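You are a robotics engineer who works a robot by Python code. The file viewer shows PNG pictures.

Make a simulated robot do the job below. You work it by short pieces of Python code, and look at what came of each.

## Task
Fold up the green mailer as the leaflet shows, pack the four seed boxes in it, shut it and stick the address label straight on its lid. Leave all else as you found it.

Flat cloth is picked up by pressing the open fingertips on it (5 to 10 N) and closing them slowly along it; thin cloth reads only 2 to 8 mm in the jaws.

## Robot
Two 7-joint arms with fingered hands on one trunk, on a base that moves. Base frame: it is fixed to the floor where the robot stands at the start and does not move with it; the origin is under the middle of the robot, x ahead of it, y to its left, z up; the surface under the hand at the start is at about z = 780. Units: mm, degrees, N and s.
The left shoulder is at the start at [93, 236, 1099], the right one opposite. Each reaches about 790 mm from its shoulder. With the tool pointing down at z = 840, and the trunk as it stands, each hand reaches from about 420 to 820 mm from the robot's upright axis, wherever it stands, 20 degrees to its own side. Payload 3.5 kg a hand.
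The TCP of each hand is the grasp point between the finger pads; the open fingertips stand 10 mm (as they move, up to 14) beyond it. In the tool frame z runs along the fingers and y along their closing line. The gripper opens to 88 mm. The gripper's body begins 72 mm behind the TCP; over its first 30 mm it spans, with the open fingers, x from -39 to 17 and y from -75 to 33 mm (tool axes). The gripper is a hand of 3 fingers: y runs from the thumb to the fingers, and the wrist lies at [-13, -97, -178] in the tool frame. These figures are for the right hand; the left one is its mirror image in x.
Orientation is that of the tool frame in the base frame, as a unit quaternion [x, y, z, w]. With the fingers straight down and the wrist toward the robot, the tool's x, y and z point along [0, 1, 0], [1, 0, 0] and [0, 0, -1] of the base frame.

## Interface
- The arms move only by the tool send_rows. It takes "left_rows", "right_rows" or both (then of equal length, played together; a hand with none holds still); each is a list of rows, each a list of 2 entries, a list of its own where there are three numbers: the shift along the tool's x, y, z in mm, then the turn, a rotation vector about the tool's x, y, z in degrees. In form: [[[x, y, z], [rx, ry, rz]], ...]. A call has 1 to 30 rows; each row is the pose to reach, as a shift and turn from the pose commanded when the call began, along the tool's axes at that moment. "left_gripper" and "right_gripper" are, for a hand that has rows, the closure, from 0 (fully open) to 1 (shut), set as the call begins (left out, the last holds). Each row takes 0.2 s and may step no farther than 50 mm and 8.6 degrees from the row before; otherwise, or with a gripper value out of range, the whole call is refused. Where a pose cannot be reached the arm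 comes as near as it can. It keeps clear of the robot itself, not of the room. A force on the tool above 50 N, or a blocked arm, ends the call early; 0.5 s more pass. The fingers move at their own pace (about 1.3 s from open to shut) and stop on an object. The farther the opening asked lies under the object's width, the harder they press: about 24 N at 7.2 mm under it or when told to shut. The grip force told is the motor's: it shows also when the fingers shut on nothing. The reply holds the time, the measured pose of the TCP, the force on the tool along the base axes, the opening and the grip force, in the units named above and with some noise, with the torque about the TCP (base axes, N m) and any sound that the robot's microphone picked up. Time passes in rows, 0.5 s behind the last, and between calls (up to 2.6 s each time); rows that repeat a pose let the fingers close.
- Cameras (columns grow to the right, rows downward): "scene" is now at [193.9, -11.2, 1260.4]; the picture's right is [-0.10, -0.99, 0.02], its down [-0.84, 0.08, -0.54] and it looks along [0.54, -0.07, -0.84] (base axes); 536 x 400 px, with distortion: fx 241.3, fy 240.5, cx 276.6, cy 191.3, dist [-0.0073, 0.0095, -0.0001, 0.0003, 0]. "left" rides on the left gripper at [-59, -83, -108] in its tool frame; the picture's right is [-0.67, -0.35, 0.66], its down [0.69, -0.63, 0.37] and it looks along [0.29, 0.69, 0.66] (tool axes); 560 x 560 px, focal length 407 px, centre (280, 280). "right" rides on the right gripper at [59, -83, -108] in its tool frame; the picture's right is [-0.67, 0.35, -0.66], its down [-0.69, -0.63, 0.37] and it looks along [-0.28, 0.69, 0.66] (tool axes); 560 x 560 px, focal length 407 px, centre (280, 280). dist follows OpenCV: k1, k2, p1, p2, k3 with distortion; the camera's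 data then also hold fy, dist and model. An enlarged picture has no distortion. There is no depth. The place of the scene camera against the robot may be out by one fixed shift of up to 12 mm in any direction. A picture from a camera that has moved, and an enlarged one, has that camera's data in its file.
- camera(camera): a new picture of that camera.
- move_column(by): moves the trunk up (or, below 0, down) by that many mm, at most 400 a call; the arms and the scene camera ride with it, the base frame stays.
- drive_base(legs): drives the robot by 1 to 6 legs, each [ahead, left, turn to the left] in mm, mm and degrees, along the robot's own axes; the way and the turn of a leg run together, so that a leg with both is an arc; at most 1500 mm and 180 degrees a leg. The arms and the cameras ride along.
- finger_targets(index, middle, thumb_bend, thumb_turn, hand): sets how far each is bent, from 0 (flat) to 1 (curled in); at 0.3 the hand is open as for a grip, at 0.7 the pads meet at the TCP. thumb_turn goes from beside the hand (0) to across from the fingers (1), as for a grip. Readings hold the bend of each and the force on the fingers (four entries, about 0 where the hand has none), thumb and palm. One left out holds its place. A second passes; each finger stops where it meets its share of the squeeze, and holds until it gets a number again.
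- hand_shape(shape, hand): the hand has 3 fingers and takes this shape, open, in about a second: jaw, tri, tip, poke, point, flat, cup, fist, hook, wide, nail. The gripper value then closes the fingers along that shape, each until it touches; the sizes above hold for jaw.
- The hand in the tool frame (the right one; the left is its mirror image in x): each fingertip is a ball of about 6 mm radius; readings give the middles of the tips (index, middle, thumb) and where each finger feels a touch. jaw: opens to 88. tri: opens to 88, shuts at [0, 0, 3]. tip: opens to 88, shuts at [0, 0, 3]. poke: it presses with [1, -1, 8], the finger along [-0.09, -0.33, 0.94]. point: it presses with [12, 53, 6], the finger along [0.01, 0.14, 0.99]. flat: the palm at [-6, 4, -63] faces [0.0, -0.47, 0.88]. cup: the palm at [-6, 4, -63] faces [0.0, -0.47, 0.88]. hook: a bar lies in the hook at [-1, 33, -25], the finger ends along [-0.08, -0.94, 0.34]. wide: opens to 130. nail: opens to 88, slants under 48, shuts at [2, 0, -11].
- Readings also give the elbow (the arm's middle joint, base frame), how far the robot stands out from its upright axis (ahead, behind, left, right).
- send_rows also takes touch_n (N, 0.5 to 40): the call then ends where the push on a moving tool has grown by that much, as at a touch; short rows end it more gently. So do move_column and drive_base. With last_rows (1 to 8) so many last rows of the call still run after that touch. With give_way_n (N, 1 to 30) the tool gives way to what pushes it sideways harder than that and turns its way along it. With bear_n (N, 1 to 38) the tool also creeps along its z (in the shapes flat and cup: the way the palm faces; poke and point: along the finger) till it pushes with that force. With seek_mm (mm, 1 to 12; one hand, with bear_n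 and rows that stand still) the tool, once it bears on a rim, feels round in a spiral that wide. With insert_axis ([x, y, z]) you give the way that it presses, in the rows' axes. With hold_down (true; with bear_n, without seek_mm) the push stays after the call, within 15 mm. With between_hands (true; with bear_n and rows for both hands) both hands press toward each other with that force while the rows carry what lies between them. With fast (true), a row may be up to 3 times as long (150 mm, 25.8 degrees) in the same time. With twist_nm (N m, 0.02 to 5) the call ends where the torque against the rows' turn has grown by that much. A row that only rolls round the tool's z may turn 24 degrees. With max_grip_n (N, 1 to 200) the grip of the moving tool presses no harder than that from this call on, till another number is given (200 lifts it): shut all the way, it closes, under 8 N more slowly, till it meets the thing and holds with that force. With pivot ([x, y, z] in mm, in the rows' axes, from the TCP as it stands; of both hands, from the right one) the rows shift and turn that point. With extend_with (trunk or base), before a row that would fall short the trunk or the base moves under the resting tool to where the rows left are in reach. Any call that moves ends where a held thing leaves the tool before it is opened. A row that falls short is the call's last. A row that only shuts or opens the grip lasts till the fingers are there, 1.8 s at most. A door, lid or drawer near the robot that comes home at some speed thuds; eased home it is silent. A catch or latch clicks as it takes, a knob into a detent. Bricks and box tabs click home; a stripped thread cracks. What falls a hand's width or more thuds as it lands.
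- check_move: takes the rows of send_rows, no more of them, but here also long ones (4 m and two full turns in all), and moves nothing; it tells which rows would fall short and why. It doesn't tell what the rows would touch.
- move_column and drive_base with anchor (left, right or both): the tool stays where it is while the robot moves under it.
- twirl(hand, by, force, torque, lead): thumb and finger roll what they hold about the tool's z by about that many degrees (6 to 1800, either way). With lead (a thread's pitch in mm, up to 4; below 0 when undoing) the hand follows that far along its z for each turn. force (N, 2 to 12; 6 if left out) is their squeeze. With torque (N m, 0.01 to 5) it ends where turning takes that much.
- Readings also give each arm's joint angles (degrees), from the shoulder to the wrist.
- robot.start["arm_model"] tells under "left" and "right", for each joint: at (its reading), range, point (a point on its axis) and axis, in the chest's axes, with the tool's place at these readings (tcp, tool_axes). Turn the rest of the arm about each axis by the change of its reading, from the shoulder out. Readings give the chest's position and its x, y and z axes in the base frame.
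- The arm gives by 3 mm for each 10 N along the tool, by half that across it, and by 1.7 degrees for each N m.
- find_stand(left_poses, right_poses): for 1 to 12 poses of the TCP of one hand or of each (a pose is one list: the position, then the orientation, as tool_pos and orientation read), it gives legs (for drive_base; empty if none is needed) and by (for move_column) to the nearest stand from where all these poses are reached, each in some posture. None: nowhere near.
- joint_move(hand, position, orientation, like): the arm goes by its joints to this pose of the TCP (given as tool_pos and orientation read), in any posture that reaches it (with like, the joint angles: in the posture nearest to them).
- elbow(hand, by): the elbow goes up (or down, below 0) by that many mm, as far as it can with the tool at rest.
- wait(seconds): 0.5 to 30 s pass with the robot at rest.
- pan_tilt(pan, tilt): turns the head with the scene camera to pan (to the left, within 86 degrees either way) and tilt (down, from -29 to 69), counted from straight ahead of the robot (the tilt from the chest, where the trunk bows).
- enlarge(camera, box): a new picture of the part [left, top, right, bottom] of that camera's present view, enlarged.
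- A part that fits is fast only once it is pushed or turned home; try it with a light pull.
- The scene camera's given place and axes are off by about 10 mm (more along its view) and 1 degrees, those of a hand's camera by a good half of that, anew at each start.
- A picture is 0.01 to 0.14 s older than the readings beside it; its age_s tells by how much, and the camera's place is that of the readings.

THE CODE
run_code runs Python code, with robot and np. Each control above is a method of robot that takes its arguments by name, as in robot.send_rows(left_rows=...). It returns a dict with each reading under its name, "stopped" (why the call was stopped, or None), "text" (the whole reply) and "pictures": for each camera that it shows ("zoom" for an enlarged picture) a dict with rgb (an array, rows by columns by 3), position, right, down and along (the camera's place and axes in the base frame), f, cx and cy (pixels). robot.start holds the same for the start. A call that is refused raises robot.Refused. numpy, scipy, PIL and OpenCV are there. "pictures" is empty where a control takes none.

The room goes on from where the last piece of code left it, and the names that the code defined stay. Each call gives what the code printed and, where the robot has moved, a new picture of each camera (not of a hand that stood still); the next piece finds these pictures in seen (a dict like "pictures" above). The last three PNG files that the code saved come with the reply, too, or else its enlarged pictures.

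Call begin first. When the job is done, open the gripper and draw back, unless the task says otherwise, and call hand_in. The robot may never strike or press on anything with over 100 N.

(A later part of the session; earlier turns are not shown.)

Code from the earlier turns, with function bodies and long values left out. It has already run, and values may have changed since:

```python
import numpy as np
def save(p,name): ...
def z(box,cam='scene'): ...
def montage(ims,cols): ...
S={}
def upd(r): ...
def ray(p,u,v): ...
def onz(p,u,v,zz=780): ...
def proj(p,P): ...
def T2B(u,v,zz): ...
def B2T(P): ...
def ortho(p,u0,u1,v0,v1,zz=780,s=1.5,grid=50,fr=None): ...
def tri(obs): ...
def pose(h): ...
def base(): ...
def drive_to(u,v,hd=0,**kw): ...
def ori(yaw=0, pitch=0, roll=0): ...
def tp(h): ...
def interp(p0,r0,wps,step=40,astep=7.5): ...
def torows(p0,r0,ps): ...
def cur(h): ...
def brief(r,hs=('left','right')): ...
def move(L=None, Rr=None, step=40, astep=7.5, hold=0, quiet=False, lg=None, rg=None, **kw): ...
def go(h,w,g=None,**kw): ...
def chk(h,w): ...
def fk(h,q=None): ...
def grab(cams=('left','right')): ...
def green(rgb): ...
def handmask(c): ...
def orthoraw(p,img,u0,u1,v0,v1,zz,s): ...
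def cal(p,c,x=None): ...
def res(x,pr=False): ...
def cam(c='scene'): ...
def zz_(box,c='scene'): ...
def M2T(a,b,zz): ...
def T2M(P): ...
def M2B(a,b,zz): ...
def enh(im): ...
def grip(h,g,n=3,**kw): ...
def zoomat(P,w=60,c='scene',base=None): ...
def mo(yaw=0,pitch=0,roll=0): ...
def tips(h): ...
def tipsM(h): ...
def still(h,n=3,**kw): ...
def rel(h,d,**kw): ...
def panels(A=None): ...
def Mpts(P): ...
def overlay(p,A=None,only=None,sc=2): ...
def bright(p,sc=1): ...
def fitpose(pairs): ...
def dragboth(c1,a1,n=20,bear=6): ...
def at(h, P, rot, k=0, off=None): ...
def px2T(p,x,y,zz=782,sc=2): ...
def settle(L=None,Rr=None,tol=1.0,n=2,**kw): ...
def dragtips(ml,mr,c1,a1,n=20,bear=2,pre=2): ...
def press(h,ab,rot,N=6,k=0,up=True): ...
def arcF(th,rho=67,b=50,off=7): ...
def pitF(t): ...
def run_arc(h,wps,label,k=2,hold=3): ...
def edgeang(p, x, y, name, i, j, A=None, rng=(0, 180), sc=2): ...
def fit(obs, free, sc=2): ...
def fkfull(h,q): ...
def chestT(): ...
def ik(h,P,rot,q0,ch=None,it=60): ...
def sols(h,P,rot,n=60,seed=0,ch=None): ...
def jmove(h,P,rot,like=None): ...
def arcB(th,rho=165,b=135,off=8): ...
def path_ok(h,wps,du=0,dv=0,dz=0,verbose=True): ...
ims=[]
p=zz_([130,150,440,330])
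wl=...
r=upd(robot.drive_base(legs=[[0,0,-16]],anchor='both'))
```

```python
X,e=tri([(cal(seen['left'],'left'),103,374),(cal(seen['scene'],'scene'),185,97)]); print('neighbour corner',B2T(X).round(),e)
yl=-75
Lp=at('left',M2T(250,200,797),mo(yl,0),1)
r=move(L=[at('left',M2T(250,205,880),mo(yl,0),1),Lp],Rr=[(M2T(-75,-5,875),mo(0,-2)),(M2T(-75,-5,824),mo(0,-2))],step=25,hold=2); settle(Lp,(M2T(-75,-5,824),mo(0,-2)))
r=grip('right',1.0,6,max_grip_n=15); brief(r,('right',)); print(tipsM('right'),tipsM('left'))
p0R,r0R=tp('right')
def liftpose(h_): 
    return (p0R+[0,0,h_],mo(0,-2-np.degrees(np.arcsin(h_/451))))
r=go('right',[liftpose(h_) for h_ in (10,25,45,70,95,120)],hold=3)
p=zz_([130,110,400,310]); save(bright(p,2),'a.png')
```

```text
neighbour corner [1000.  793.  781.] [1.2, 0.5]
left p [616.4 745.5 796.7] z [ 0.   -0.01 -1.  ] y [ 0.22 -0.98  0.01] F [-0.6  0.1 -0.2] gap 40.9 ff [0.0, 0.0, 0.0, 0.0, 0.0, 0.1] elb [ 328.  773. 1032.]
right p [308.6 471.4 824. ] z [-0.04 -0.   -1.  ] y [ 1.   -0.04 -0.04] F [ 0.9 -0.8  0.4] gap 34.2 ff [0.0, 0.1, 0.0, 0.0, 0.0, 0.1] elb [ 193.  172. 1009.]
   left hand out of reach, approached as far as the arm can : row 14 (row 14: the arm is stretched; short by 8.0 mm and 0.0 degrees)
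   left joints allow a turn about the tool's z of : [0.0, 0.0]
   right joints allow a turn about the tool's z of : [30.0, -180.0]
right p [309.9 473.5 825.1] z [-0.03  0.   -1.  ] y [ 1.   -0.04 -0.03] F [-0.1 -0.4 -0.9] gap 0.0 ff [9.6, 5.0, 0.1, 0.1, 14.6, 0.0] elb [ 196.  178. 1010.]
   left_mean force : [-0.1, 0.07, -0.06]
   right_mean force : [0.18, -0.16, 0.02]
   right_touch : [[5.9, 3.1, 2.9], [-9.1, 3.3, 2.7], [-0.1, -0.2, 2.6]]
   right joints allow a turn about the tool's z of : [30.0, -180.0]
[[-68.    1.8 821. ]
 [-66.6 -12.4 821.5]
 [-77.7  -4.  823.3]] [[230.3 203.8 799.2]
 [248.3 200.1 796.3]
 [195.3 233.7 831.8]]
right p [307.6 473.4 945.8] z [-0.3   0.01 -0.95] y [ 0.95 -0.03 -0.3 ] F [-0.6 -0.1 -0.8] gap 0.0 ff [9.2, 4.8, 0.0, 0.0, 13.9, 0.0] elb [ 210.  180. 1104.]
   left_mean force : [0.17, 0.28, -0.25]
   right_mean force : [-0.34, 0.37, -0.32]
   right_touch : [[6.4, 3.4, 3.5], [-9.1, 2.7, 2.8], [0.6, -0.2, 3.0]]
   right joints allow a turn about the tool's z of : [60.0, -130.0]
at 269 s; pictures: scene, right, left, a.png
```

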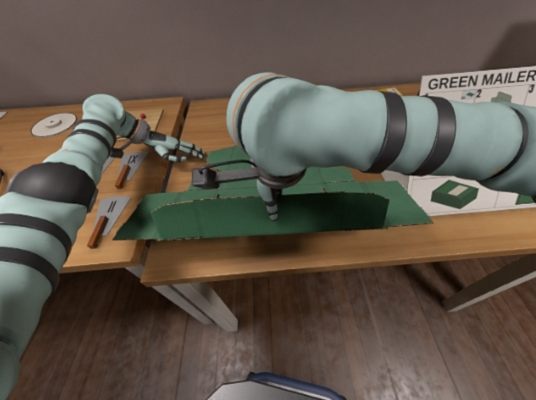

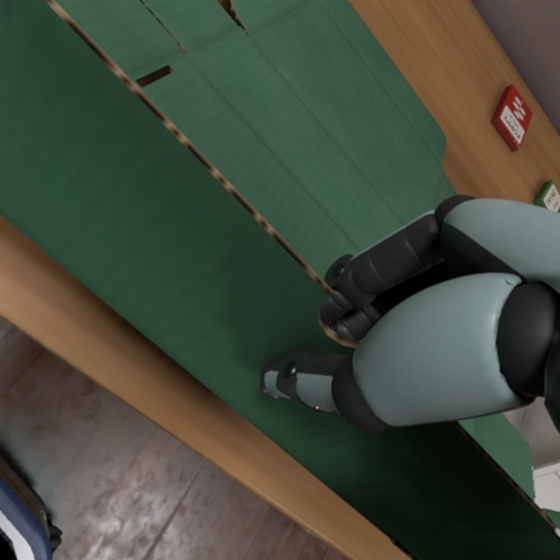

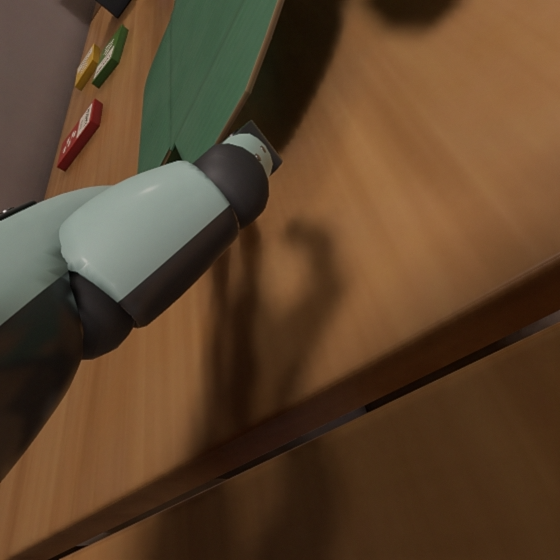

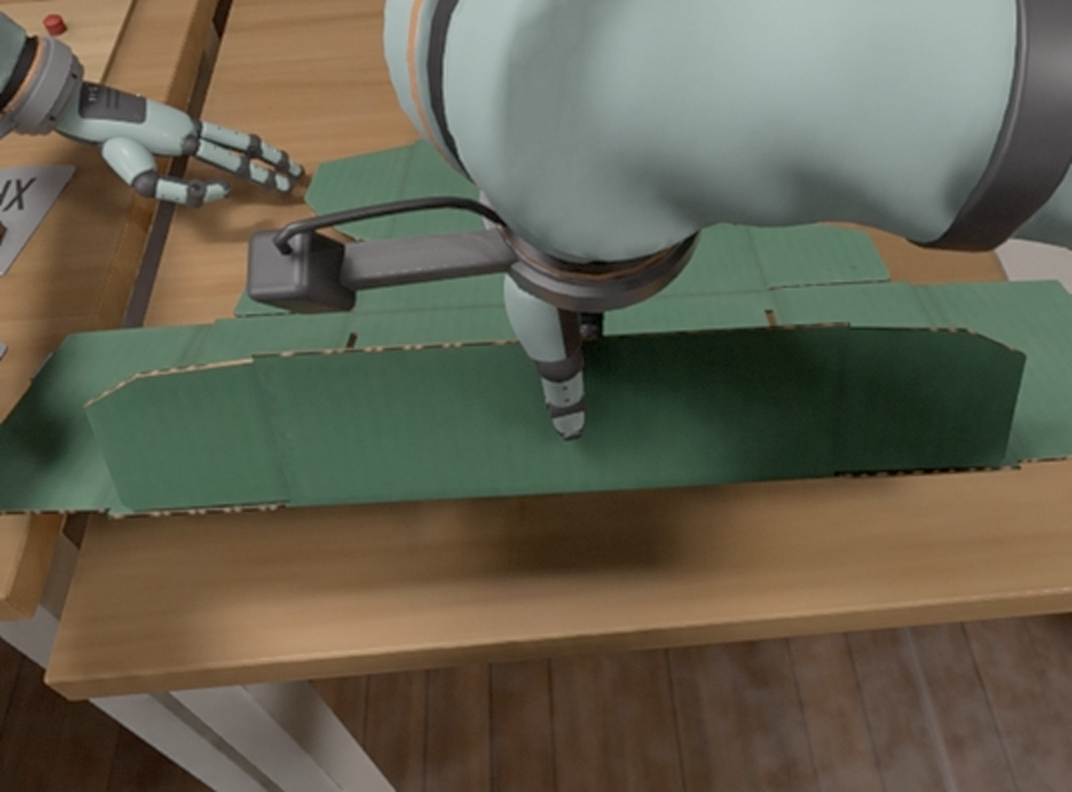

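```python
pl_=cal(seen['left'],'left')
def h2(x): return (x+.5)/2-.5
X,e=tri([(pl_,250,90),(p,h2(305),h2(200))]); print(T2M(B2T(X)).round(1),e)
pz=zz_([140,0,340,200],'left'); save(bright(pz),'a.png')
```

```text
[191.2 179.8 817. ] [0.1, 0.0]
at 269 s; pictures: a.png
```

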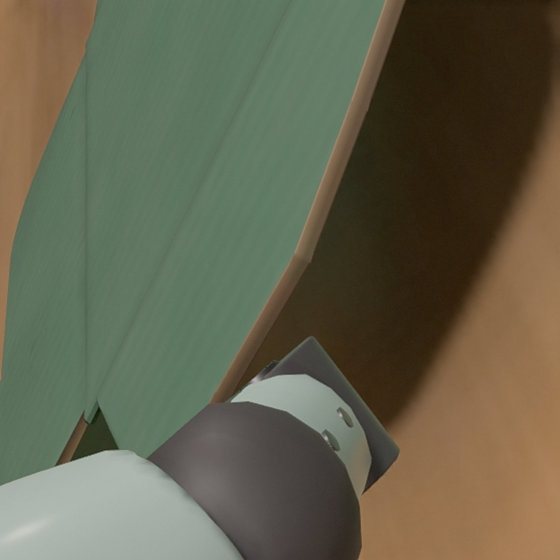

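```python
r=go('left',[at('left',M2T(226,197,791),mo(yl,0),1),at('left',M2T(226,150,791),mo(yl,0),1)],step=8,hold=2); print(tipsM('left'))
hs=[105,90,75,60,45,30,18,8,0]
Lw=[at('left',M2T(226+18*(1-h_/120),150,791+8*(1-h_/120)),mo(yl,0),1) for h_ in hs]
r=move(L=Lw,Rr=[liftpose(h_) for h_ in hs],hold=2); print(tipsM('left'))
p=zz_([130,110,400,310]); save(overlay(p,{'F':95,'B':8}),'a.png')
```

```text
left p [587.3 694.7 781.9] z [-0. -0. -1.] y [ 0.23 -0.97  0.  ] F [0.9 0.7 0.1] gap 40.9 ff [0.0, 0.5, 0.0, 0.1, 0.0, 0.0] elb [288. 809. 949.]
   left_mean force : [0.2, 0.11, -0.36]
   left_touch : [None, [9.1, 75.2, -34.1], None]
   right_mean force : [0.02, -0.01, -0.26]
   right_touch : [[7.3, 3.0, 2.5], [-9.1, 1.9, 2.0], [0.7, -1.2, 3.2]]
   left joints allow a turn about the tool's z of : [10.0, -180.0]
[[207.5 153.1 795. ]
 [226.1 149.1 792.3]
 [172.3 183.6 827.1]]
left p [606.1 695.6 789.1] z [ 0.  0. -1.] y [ 0.22 -0.98 -0.  ] F [ 0.4 -0.5  0.3] gap 40.6 ff [0.1, 0.1, 0.0, 0.0, 0.0, 0.1] elb [306. 790. 968.]
right p [312.2 472.  825.5] z [-0.03  0.   -1.  ] y [ 1.   -0.03 -0.03] F [ 0.7 -0.3 -0.7] gap 0.0 ff [9.1, 4.7, 0.0, 0.0, 14.1, 0.1] elb [ 191.  175. 1009.]
   left_mean force : [-0.05, -0.12, 0.29]
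   right_mean force : [-0.01, 0.01, -0.25]
   right_touch : [[4.6, 2.7, 3.2], [-8.8, 1.7, 1.5], [0.4, -1.3, 2.7]]
   left joints allow a turn about the tool's z of : [0.0, -170.0]
   right joints allow a turn about the tool's z of : [30.0, -180.0]
[[225.4 154.5 801.9]
 [243.8 151.2 798.5]
 [191.3 185.5 833.9]]
at 274 s; pictures: scene, right, left, a.png
```

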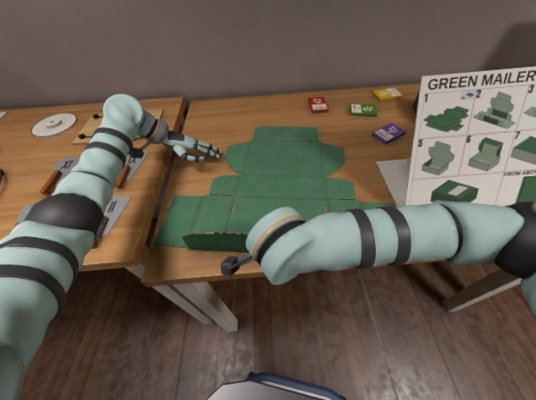

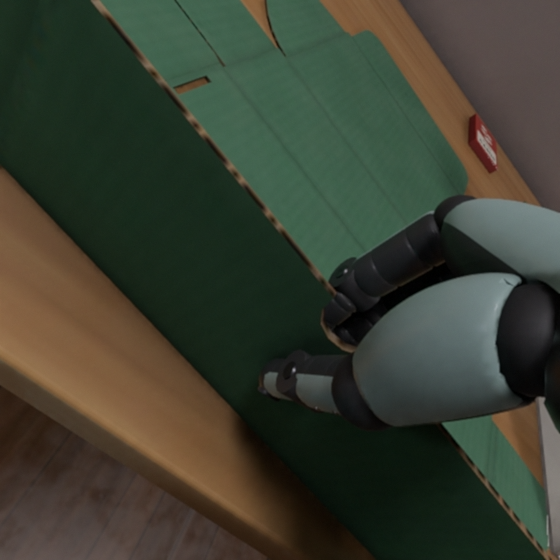

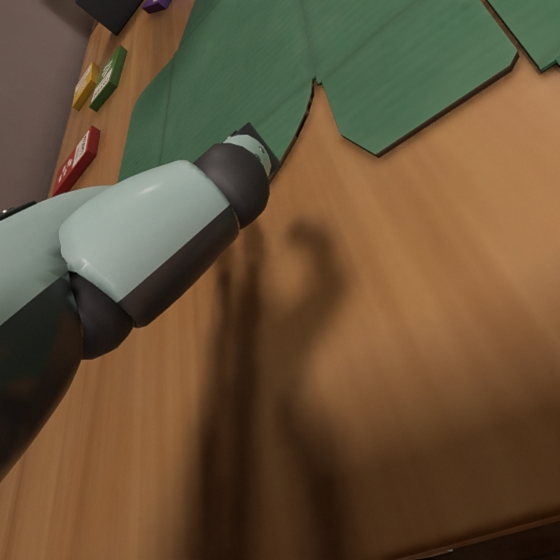

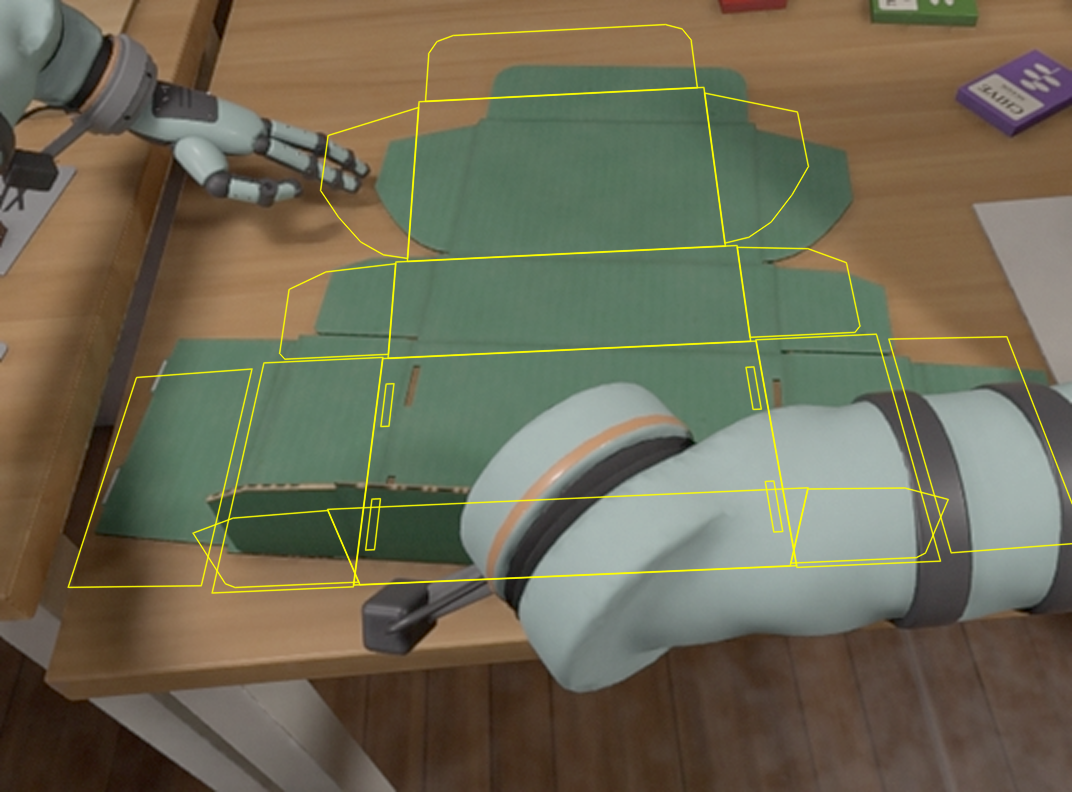

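```python
ANG={'F':95}
fit([(p,'Il',1,98,535),(p,'Il',2,179,340),(p,'Wl',5,392,141),(p,'Wr',5,847,151),(p,'BEl',2,316,330)],['u','v','a'])
print('right flap corners',M2T(71.5,-284,0).round(),M2T(-71.5,-284,0).round())
ps=cam(); save(overlay(ps),'a.png')
print('leaflet top-left predicted',proj(ps,T2B(535,175,1024)).round(), 'foot',proj(ps,T2B(557,177,781)).round())
save(bright(zz_([400,400,560,560],'right')),'b.png')
```

```text
{'u': np.float64(384.9), 'v': np.float64(462.5), 'a': np.float64(-7.9)} res [-0.9  0.6  0.3 -0.3 -0.3  0.8  0.1 -0.3  0.9 -1. ]
right flap corners [417. 171.   0.] [275. 191.   0.]
leaflet top-left predicted [[415.  84.]] foot [[376. 163.]]
at 274 s; pictures: a.png, b.png
```

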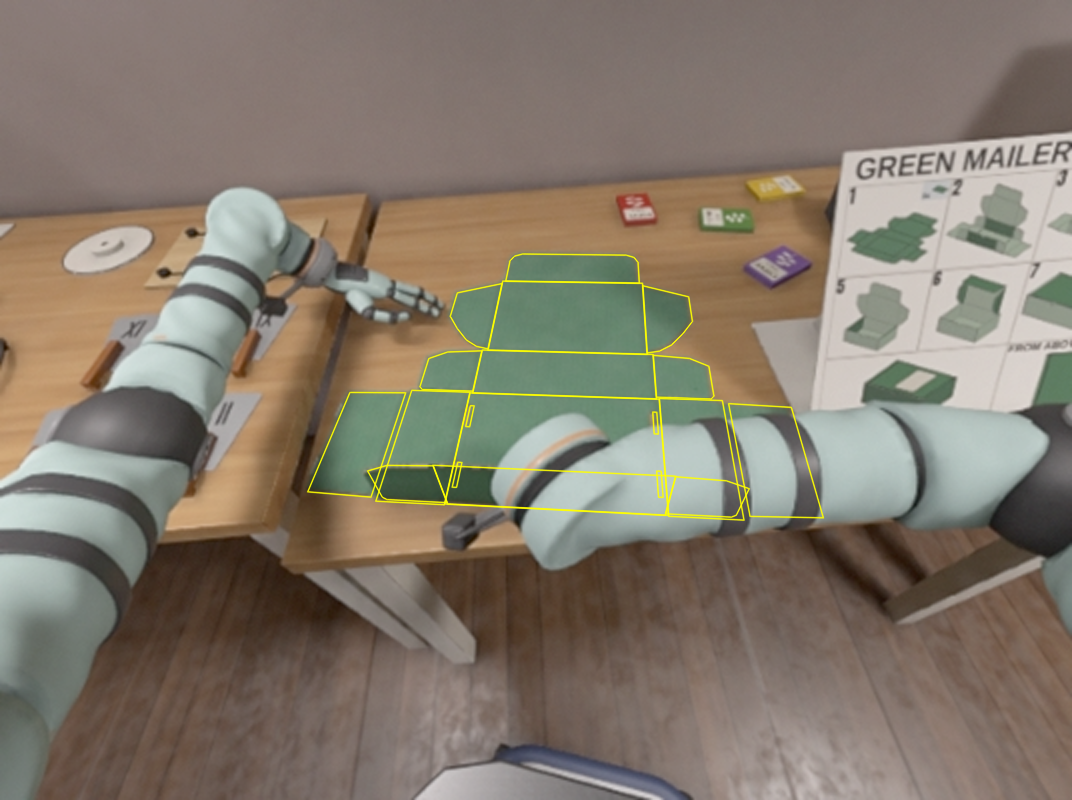

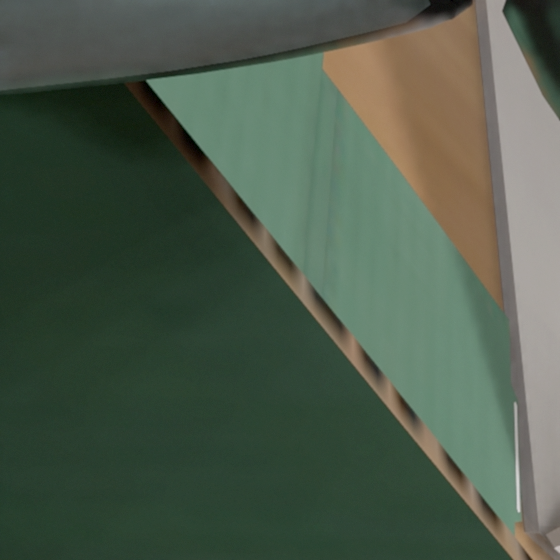

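```python
go('left',at('left',(590,700,860),ori(-77,15),1),quiet=True)
pr,rr=tp('right')
r=go('right',[(pr+[-5,10,0],ori(0,-2)),(pr+[-28,10,0],ori(4,-2))],step=5,astep=1,hold=3); print(tipsM('right'),S['right_fingertips'])
p=zz_([130,110,400,310]); save(overlay(p),'a.png')
```

```text
right p [282.6 482.1 824.3] z [-0.04 -0.   -1.  ] y [ 1.    0.06 -0.04] F [-0.4  0.4  0.7] gap 0.0 ff [9.3, 4.4, 0.0, 0.0, 14.1, 0.0] elb [ 195.  177. 1006.]
   left_mean force : [0.05, 0.1, -0.04]
   right_mean force : [-0.34, 0.37, 0.2]
   right_touch : [[4.6, 2.6, 3.9], [-9.3, 1.0, 2.6], [-0.8, -1.6, 2.4]]
   right joints allow a turn about the tool's z of : [30.0, -180.0]
[[ -99.    10.1  821.4]
 [ -97.7   -3.3  822.1]
 [-109.6    4.5  821.5]] [[3.7, 6.0, 2.7], [-9.7, 4.5, 2.0], [0.3, -5.5, 3.0]]
at 277 s; pictures: scene, right, left, a.png
```

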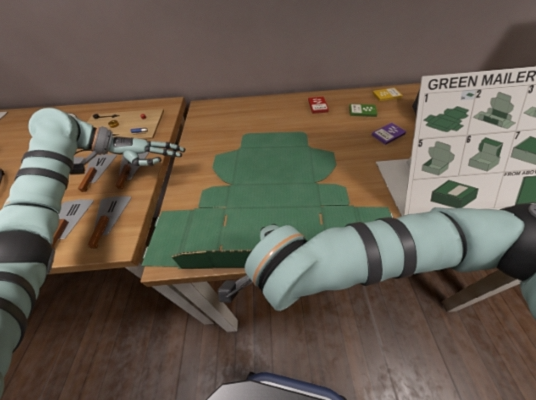

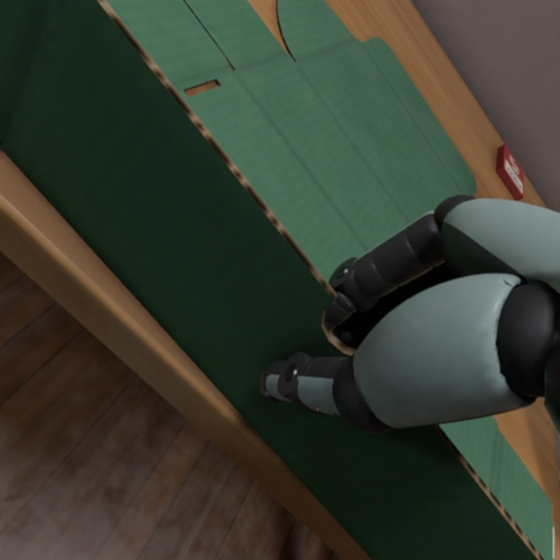

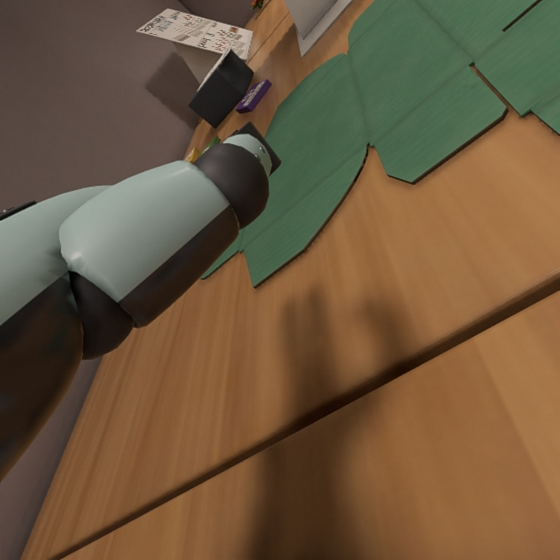

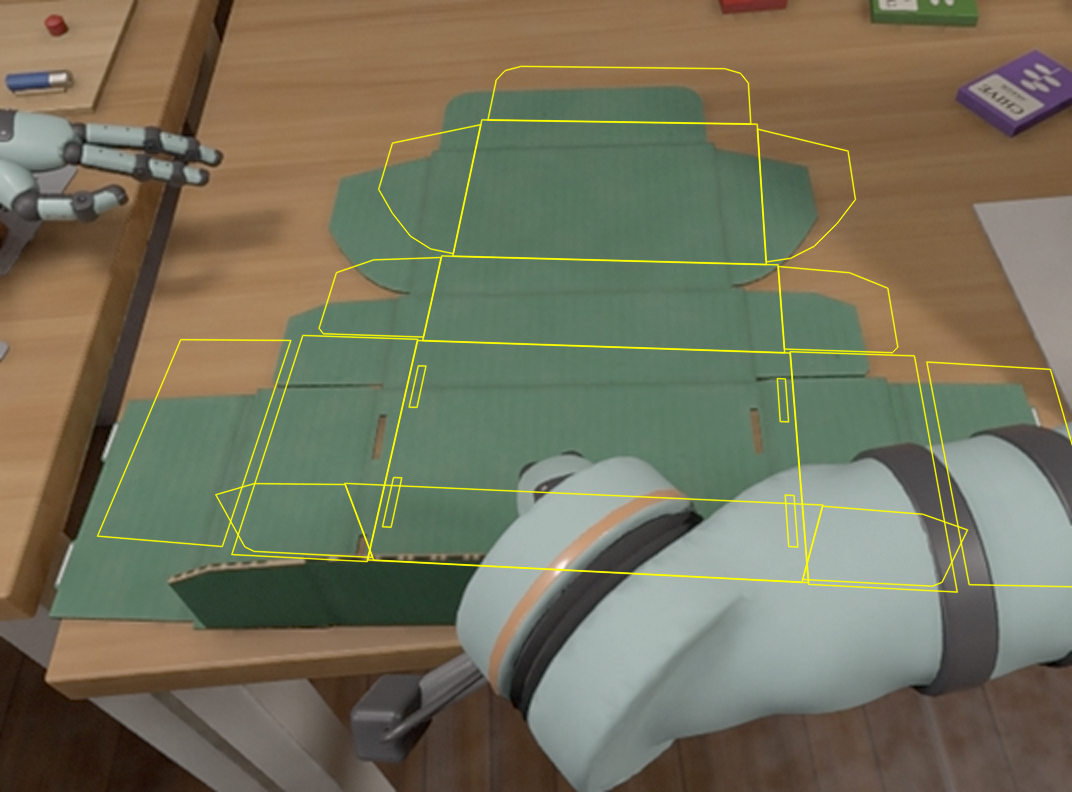

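```python
fit([(p,'Il',1,52,616),(p,'Il',2,128,402),(p,'Wl',5,341,179),(p,'Wr',5,808,167),(p,'Ir',2,1022,384)],['u','v','a'])
p0R,r0R=tp('right'); m0=T2M(p0R); print(m0)
def liftpose(be,pull=0,yaw=3):
    t=np.radians(be); da=m0[0]-374; dz=m0[2]-780
    a=374+da*np.cos(t)+dz*np.sin(t)-pull; zz=780-da*np.sin(t)+dz*np.cos(t)
    return (M2T(a,m0[1],zz),mo(yaw,-2-be))
wr=[liftpose(b_,b_*0.8) for b_ in (2,5,8,12,16,20,23,26)]
path_ok('right',wr[-1:])
r=go('right',wr,hold=3)
p=zz_([130,110,400,310]); save(bright(p,2),'a.png'); pl_=cam('left'); save(bright(pl_,2),'b.png')
```

```text
{'u': np.float64(356.7), 'v': np.float64(479.2), 'a': np.float64(-4.0)} res [-1.4  1.   0.4 -1.2  0.3 -0.1 -0.2 -0.3  0.9 -0.7]
[-74.13285272  -2.31407968 824.3       ]
True [ 112.   22.  -62.   84.  133. -124.  114.] margin 31.0 elb [ 209.  211. 1154.]
right p [ 327.7  477.7 1016.2] z [-0.47  0.01 -0.88] y [ 0.88 -0.01 -0.47] F [-0.3  0.2 -1. ] gap 0.0 ff [8.4, 5.5, 0.1, 0.0, 13.7, 0.1] elb [ 211.  210. 1149.]
   left_mean force : [0.02, 0.33, -0.51]
   right_mean force : [0.19, 0.04, -0.46]
   right_touch : [[3.5, 2.8, 2.9], [-10.3, 2.8, 1.8], [-1.1, -1.5, 3.4]]
   right joints allow a turn about the tool's z of : [40.0, -100.0]
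at 280 s; pictures: scene, right, a.png, b.png
```

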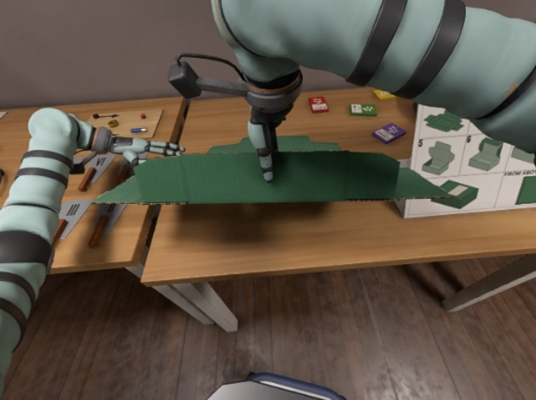

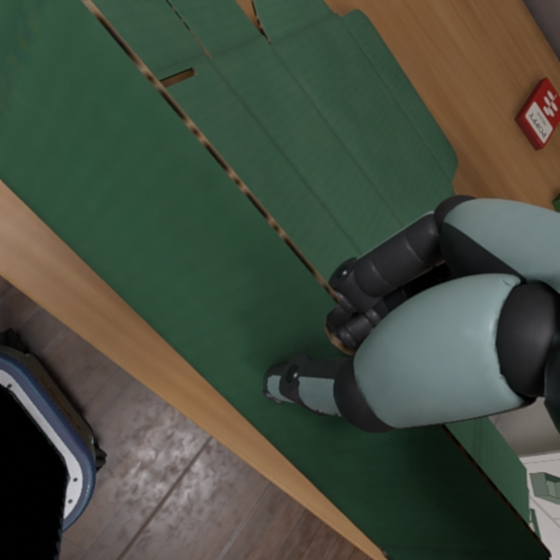

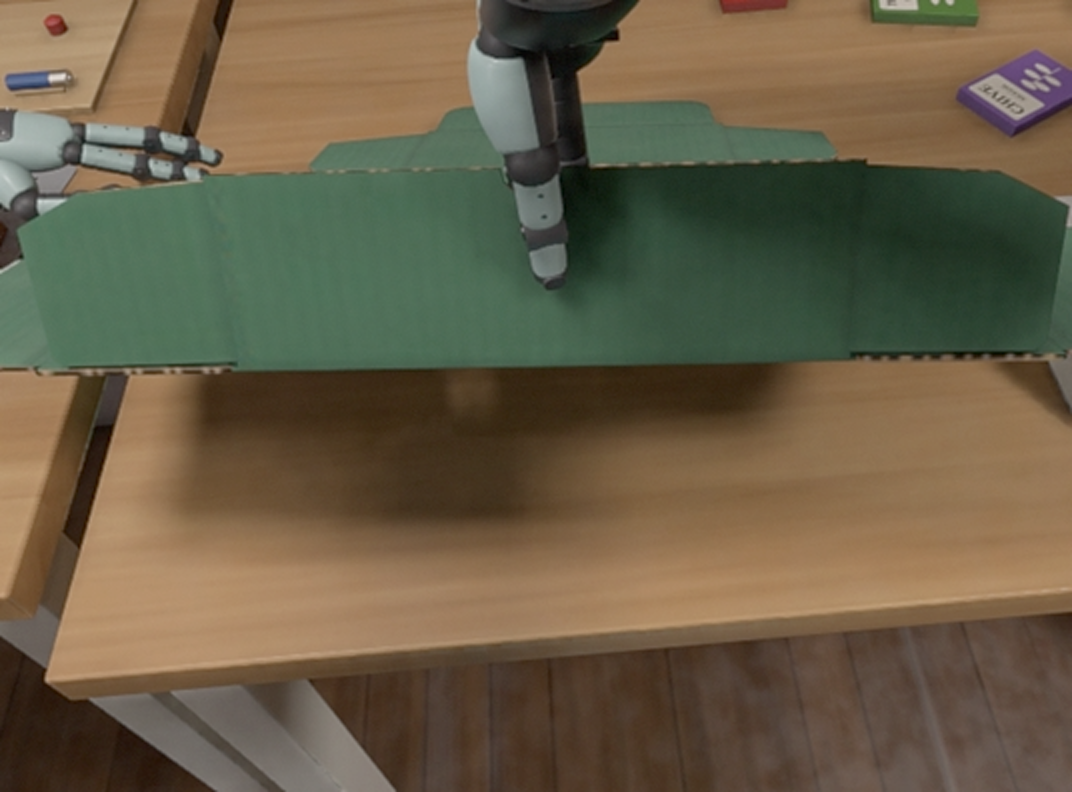

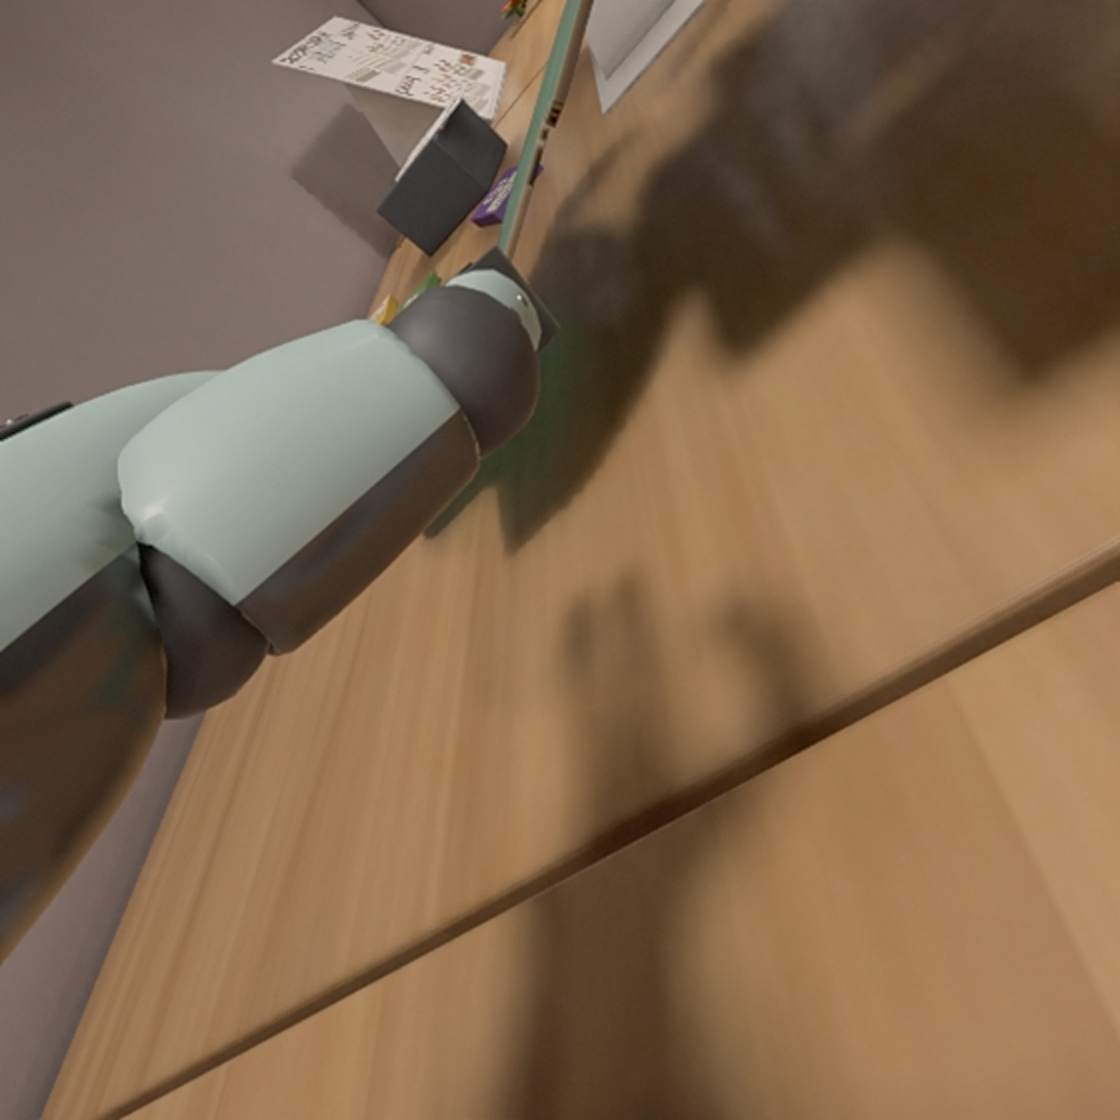

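```python
print(T2M(B2T(onz(p,h2(330),h2(143),825))).round(1),T2M(B2T(onz(p,h2(822),h2(131),825))).round(1))
yl=-75
P1=at('left',M2T(238,205,816),mo(yl,22),1); r=go('left',P1,step=15,quiet=True); settle(L=P1)
r=go('left',at('left',M2T(238,146,816),mo(yl,22),1),step=8,hold=2); print(tipsM('left'))
r=go('left',at('left',M2T(238,146,832),mo(yl,26),1),step=3,hold=3); print(tipsM('left'))
def pin2(be,ca=238,cz=843):
    t=np.radians(be); da=-320; dz=44
    return (M2T(ca+da*np.cos(t)+dz*np.sin(t),m0[1],cz-da*np.sin(t)+dz*np.cos(t)),mo(3,-2-be))
r=go('right',[pin2(b_) for b_ in (23,20,16,12,8,4,0)],hold=2); brief(r,('left',))
p=zz_([130,110,400,310]); save(bright(p,2),'a.png')
```

```text
[262.7 173.7 825. ] [ 260.9 -179.4  825. ]
left p [582.2 677.9 776.5] z [ 0.07 -0.37 -0.93] y [ 0.18 -0.91  0.38] F [ 1.7  1.  -0.5] gap 40.6 ff [0.1, 0.1, 0.0, 0.1, 0.0, 0.1] elb [273. 809. 923.]
   left_mean force : [0.22, -0.24, -0.31]
   right_mean force : [-0.05, -0.04, -0.67]
   right_touch : [[2.8, 2.4, 2.7], [-9.9, 0.7, 2.6], [-1.4, -1.1, 3.1]]
   left joints allow a turn about the tool's z of : [10.0, -200.0]
[[220.3 150.3 816.4]
 [238.9 146.4 816.1]
 [183.8 189.  832.3]]
left p [581.8 674.2 788.2] z [ 0.09 -0.43 -0.9 ] y [ 0.17 -0.88  0.44] F [ 0.4  1.2 -0.8] gap 40.6 ff [0.0, 0.4, 0.1, 0.0, 0.1, 0.1] elb [271. 806. 918.]
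   left_mean force : [-0.38, 0.27, 0.0]
   left_touch : [None, [10.7, 71.9, -37.1], None]
   right_mean force : [-0.34, -0.26, -0.76]
   right_touch : [[5.4, 3.1, 3.4], [-10.5, 1.6, 2.2], [-1.5, -1.1, 3.1]]
   left joints allow a turn about the tool's z of : [10.0, -200.0]
[[218.9 149.1 832.2]
 [237.4 145.1 832.6]
 [182.3 188.9 844.9]]
right p [275.8 484.8 888.6] z [-0.04  0.   -1.  ] y [ 1.   -0.02 -0.04] F [-0.9  0.3 -0.7] gap 0.0 ff [9.7, 4.0, 0.0, 0.1, 13.7, 0.1] elb [ 210.  189. 1070.]
   left_mean force : [-0.52, 0.01, -0.48]
   left_touch : [None, [11.4, 74.4, -32.3], None]
   right_mean force : [0.02, -0.2, -0.6]
   right_touch : [[5.7, 3.1, 2.7], [-10.0, 0.9, 2.9], [-1.3, -1.7, 2.7]]
   right joints allow a turn about the tool's z of : [30.0, -160.0]
left p [581.7 674.1 788.2] z [ 0.09 -0.43 -0.9 ] y [ 0.17 -0.88  0.44] F [ 0.5  0.1 -0.7] gap 40.6 ff [0.1, 0.5, 0.0, 0.0, 0.0, 0.0] elb [271. 806. 918.]
   left_mean force : [-0.52, 0.01, -0.48]
   left_touch : [None, [11.4, 74.4, -32.3], None]
   right_mean force : [0.02, -0.2, -0.6]
   right_touch : [[5.7, 3.1, 2.7], [-10.0, 0.9, 2.9], [-1.3, -1.7, 2.7]]
   right joints allow a turn about the tool's z of : [30.0, -160.0]
at 291 s; pictures: scene, right, left, a.png
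```

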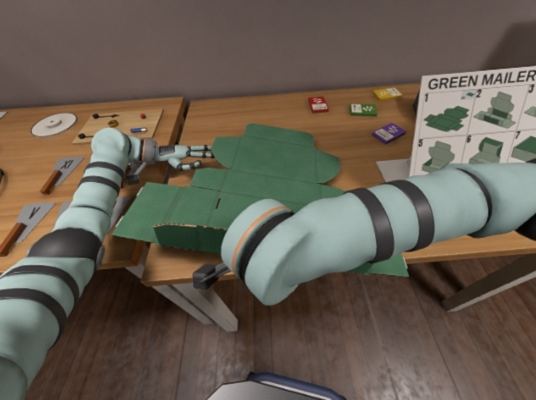

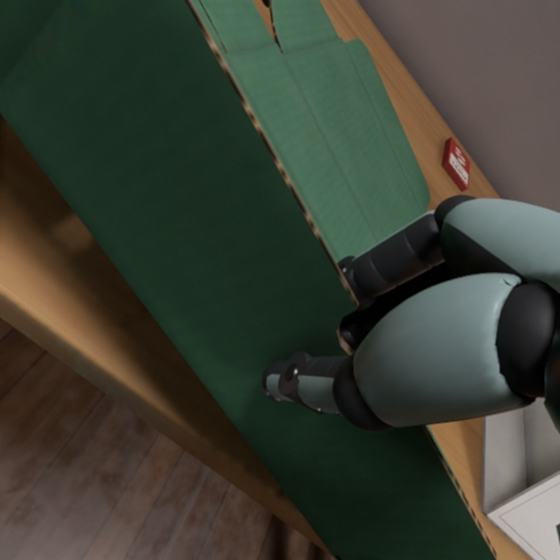

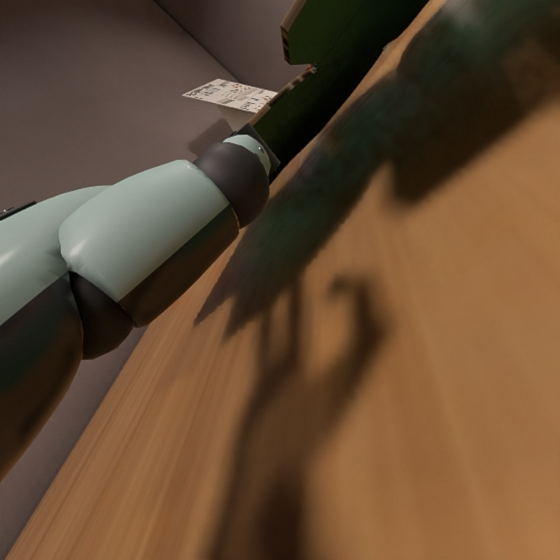

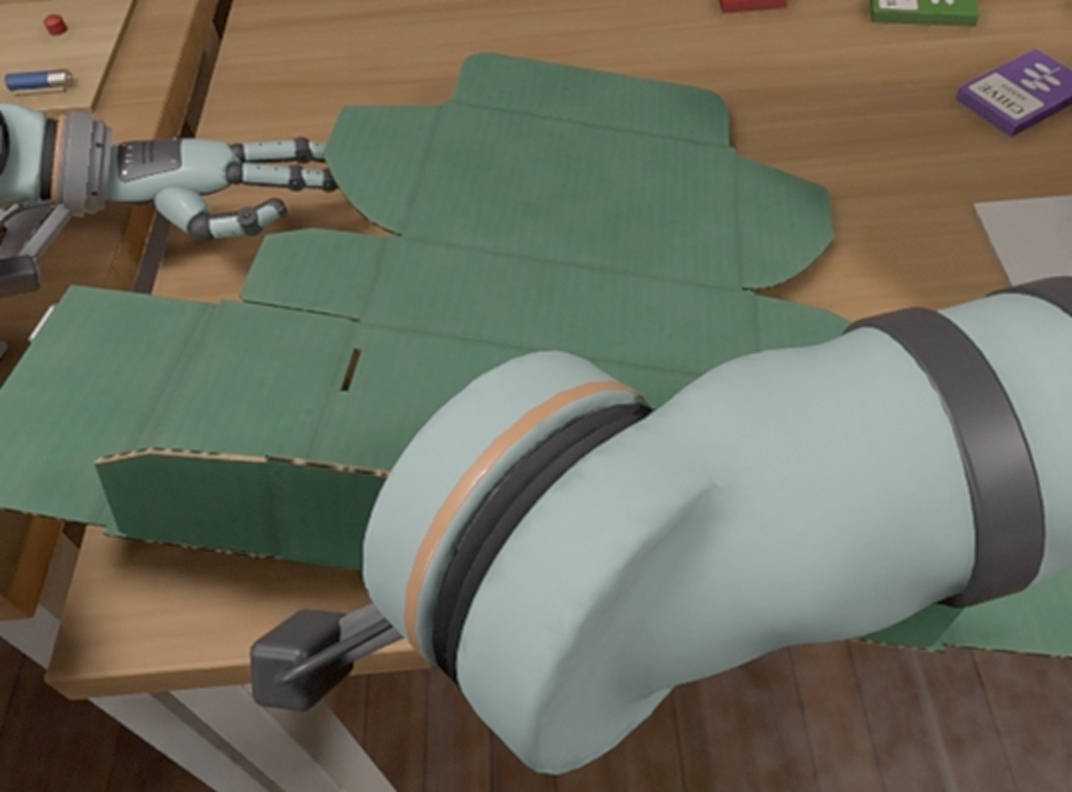

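```python
r=go('right',[pin2(b_) for b_ in (-2,-4,-6,-8,-10,-11.2)],hold=3); print(tipsM('left'))
p=zz_([130,110,400,310]); save(overlay(p,{'F':95,'B':10}),'a.png')
```

```text
right p [270.5 483.1 824.4] z [ 0.16 -0.01 -0.99] y [ 0.99 -0.02  0.16] F [-0.3  0.1  3.4] gap 0.0 ff [10.7, 5.0, 0.1, 0.0, 15.4, 0.1] elb [ 203.  195. 1016.]
   left_mean force : [0.14, 0.31, -0.66]
   left_touch : [None, [10.2, 76.8, -26.4], None]
   right_mean force : [-0.13, -0.65, 3.0]
   right_touch : [[6.8, 2.2, 2.6], [-9.6, 1.6, 0.5], [0.3, -1.8, 3.4]]
   right joints allow a turn about the tool's z of : [10.0, -80.0]
[[218.4 149.  832.2]
 [240.  148.1 829.8]
 [181.4 188.8 844.7]]
at 293 s; pictures: scene, right, a.png
```

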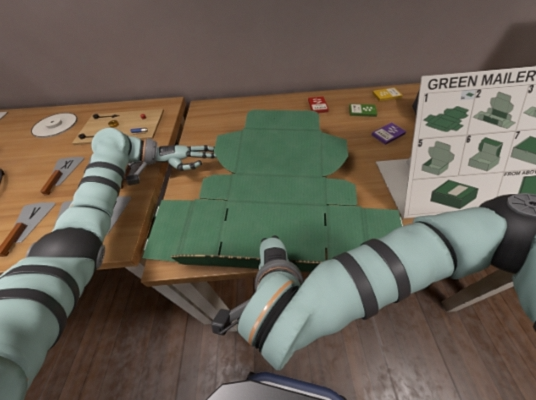

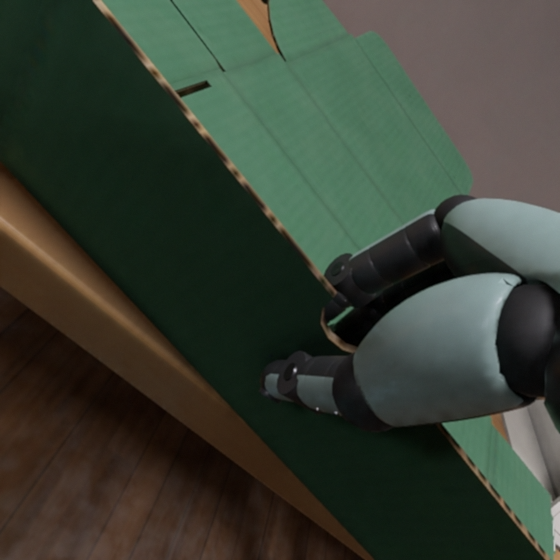

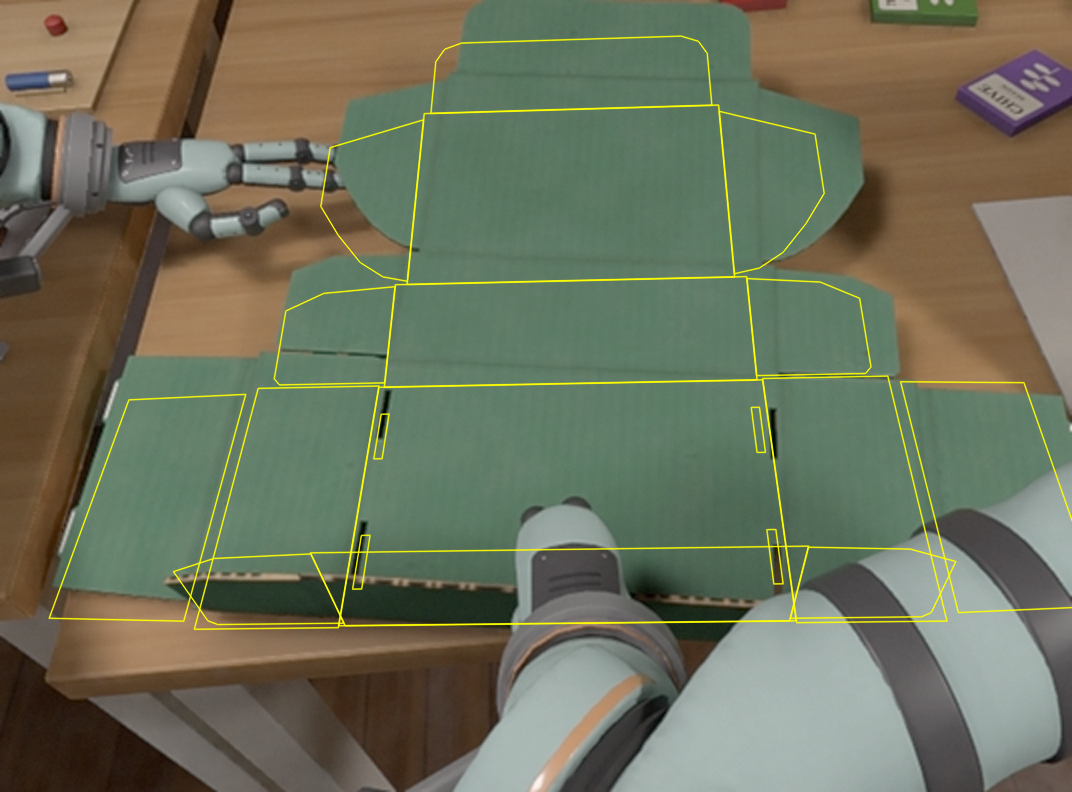

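```python
pr,rr=tp('right')
r=move(L=at('left',M2T(240,138,830),mo(yl,29),1),Rr=(pr+[9,8,1],rr),step=3,astep=1,hold=2)
r=grip('right',0.65,6)
r=go('right',(tp('right')[0]+[-8,0,62],mo(3,5)),step=15,hold=2,quiet=True)
p=zz_([130,110,400,310]); save(overlay(p,{'F':95,'B':10}),'a.png'); print(tipsM('left'),S['left_finger forces'])
```

```text
left p [579.8 664.5 784.7] z [ 0.09 -0.48 -0.88] y [ 0.17 -0.86  0.48] F [ 0.6 -0.6  0.6] gap 40.2 ff [0.0, 0.5, 0.0, 0.0, 0.0, 0.1] elb [271. 802. 915.]
right p [280.4 490.5 824.9] z [ 0.16 -0.01 -0.99] y [ 0.99 -0.02  0.16] F [-1.  -0.6  1.6] gap 0.0 ff [13.6, 2.2, 0.0, 0.0, 16.3, 0.0] elb [ 200.  199. 1019.]
   left_mean force : [0.49, 0.11, -0.54]
   left_touch : [None, [5.6, 75.9, -30.7], None]
   right_mean force : [-0.99, 0.16, 1.47]
   right_touch : [[10.2, 2.3, 2.7], [-7.9, -0.7, 1.5], [1.3, -2.0, 2.6]]
   left joints allow a turn about the tool's z of : [10.0, -200.0]
   right joints allow a turn about the tool's z of : [10.0, -80.0]
[[217.4 141.6 831.9]
 [237.3 138.5 833.1]
 [181.2 183.  841.4]] [0.1, 0.0, 0.0, 0.0, 0.0, 0.0]
at 299 s; pictures: scene, right, left, a.png
```

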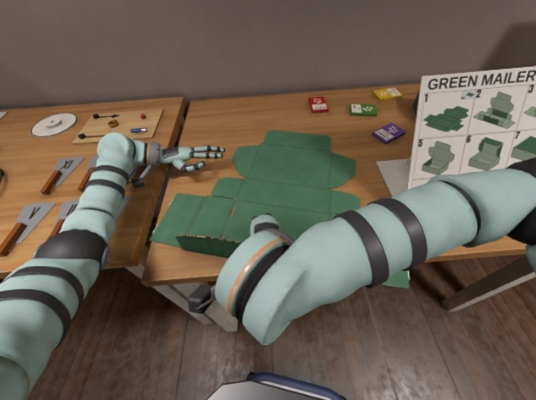

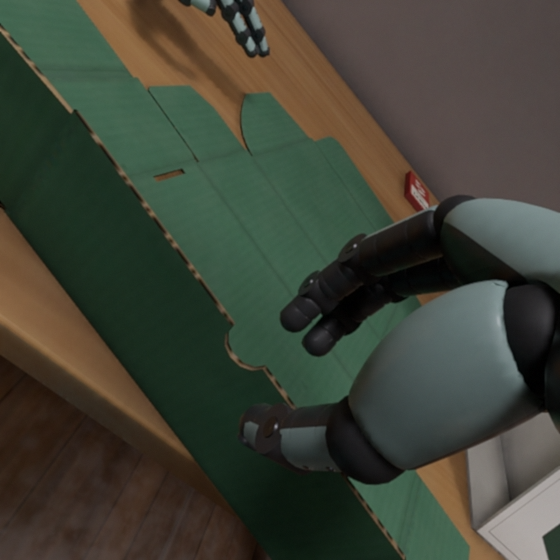

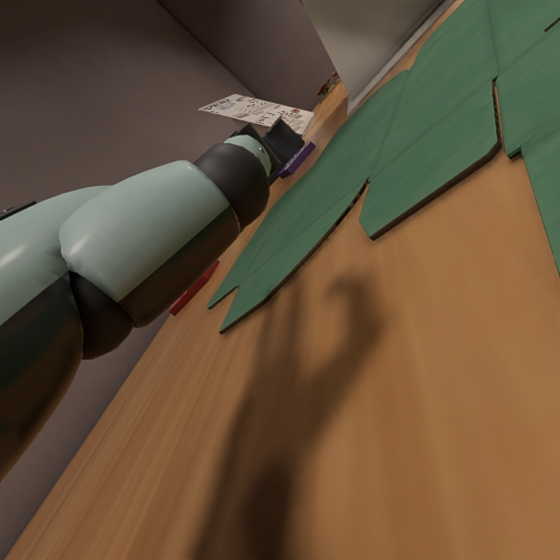

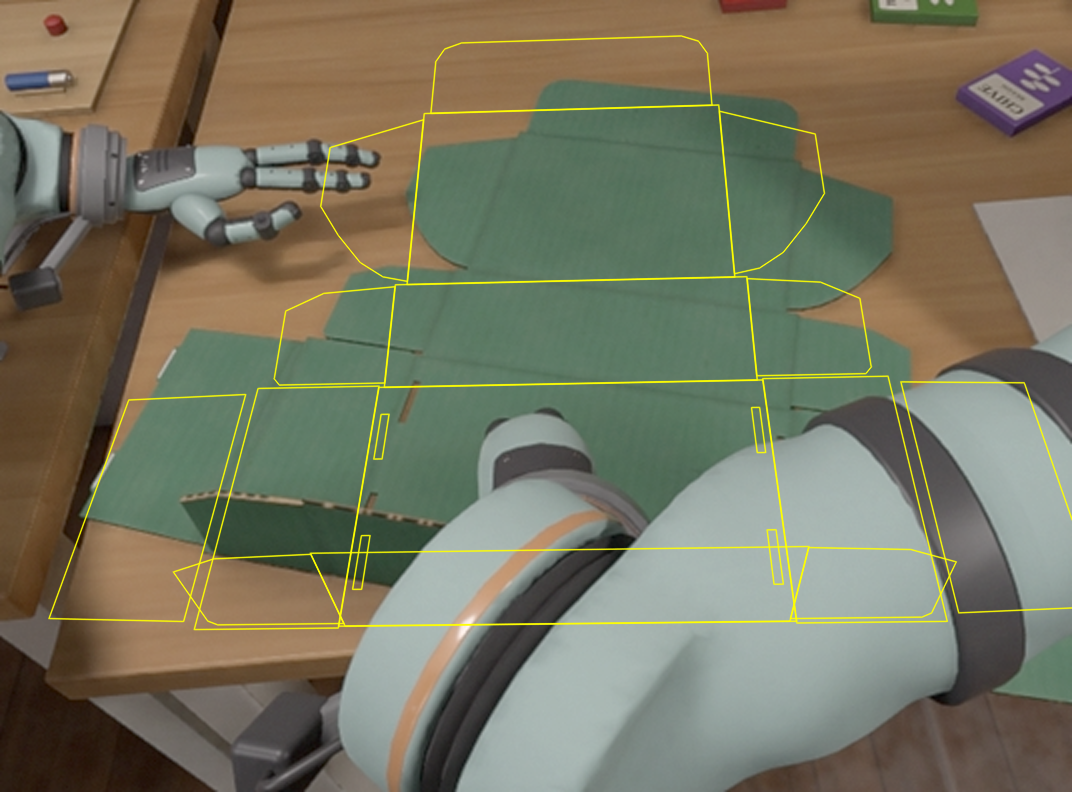

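```python
move(L=((470,720,930),ori(-45,0)),Rr=((290,300,950),ori(10,0)),quiet=True)
upd(robot.hand_shape(shape='point',hand='left')); upd(robot.hand_shape(shape='point',hand='right'))
r=upd(robot.drive_base(legs=[[0,0,15.6]],anchor='both')); 
r=drive_to(-200,480)
upd(robot.pan_tilt(pan=0,tilt=38)); brief(r)
p=zz_([130,110,420,320]); save(ortho(p,200,800,130,800,zz=782,s=1.5),'a.png')
```

```text
drive None (array([-195.61825308,  476.95628632]), np.float64(0.40000000000000213))
left p [368.4 747.9 934.6] z [-0.  0. -1.] y [ 0.77 -0.64 -0.  ] F [ 0.3  0.  -0.6] gap 80.4 ff [0.0, 0.0, 0.1, 0.1, 0.1, 0.0] elb [ 75. 945. 985.]
right p [226.3 313.8 953.1] z [ 0.    0.01 -1.  ] y [0.96 0.27 0.  ] F [-0.4  0.5 -0.2] gap 0.1 ff [0.0, 0.1, 0.0, 0.0, 0.0, 0.0] elb [  75.   -5. 1096.]
at 309 s; pictures: scene, right, left, a.png
```

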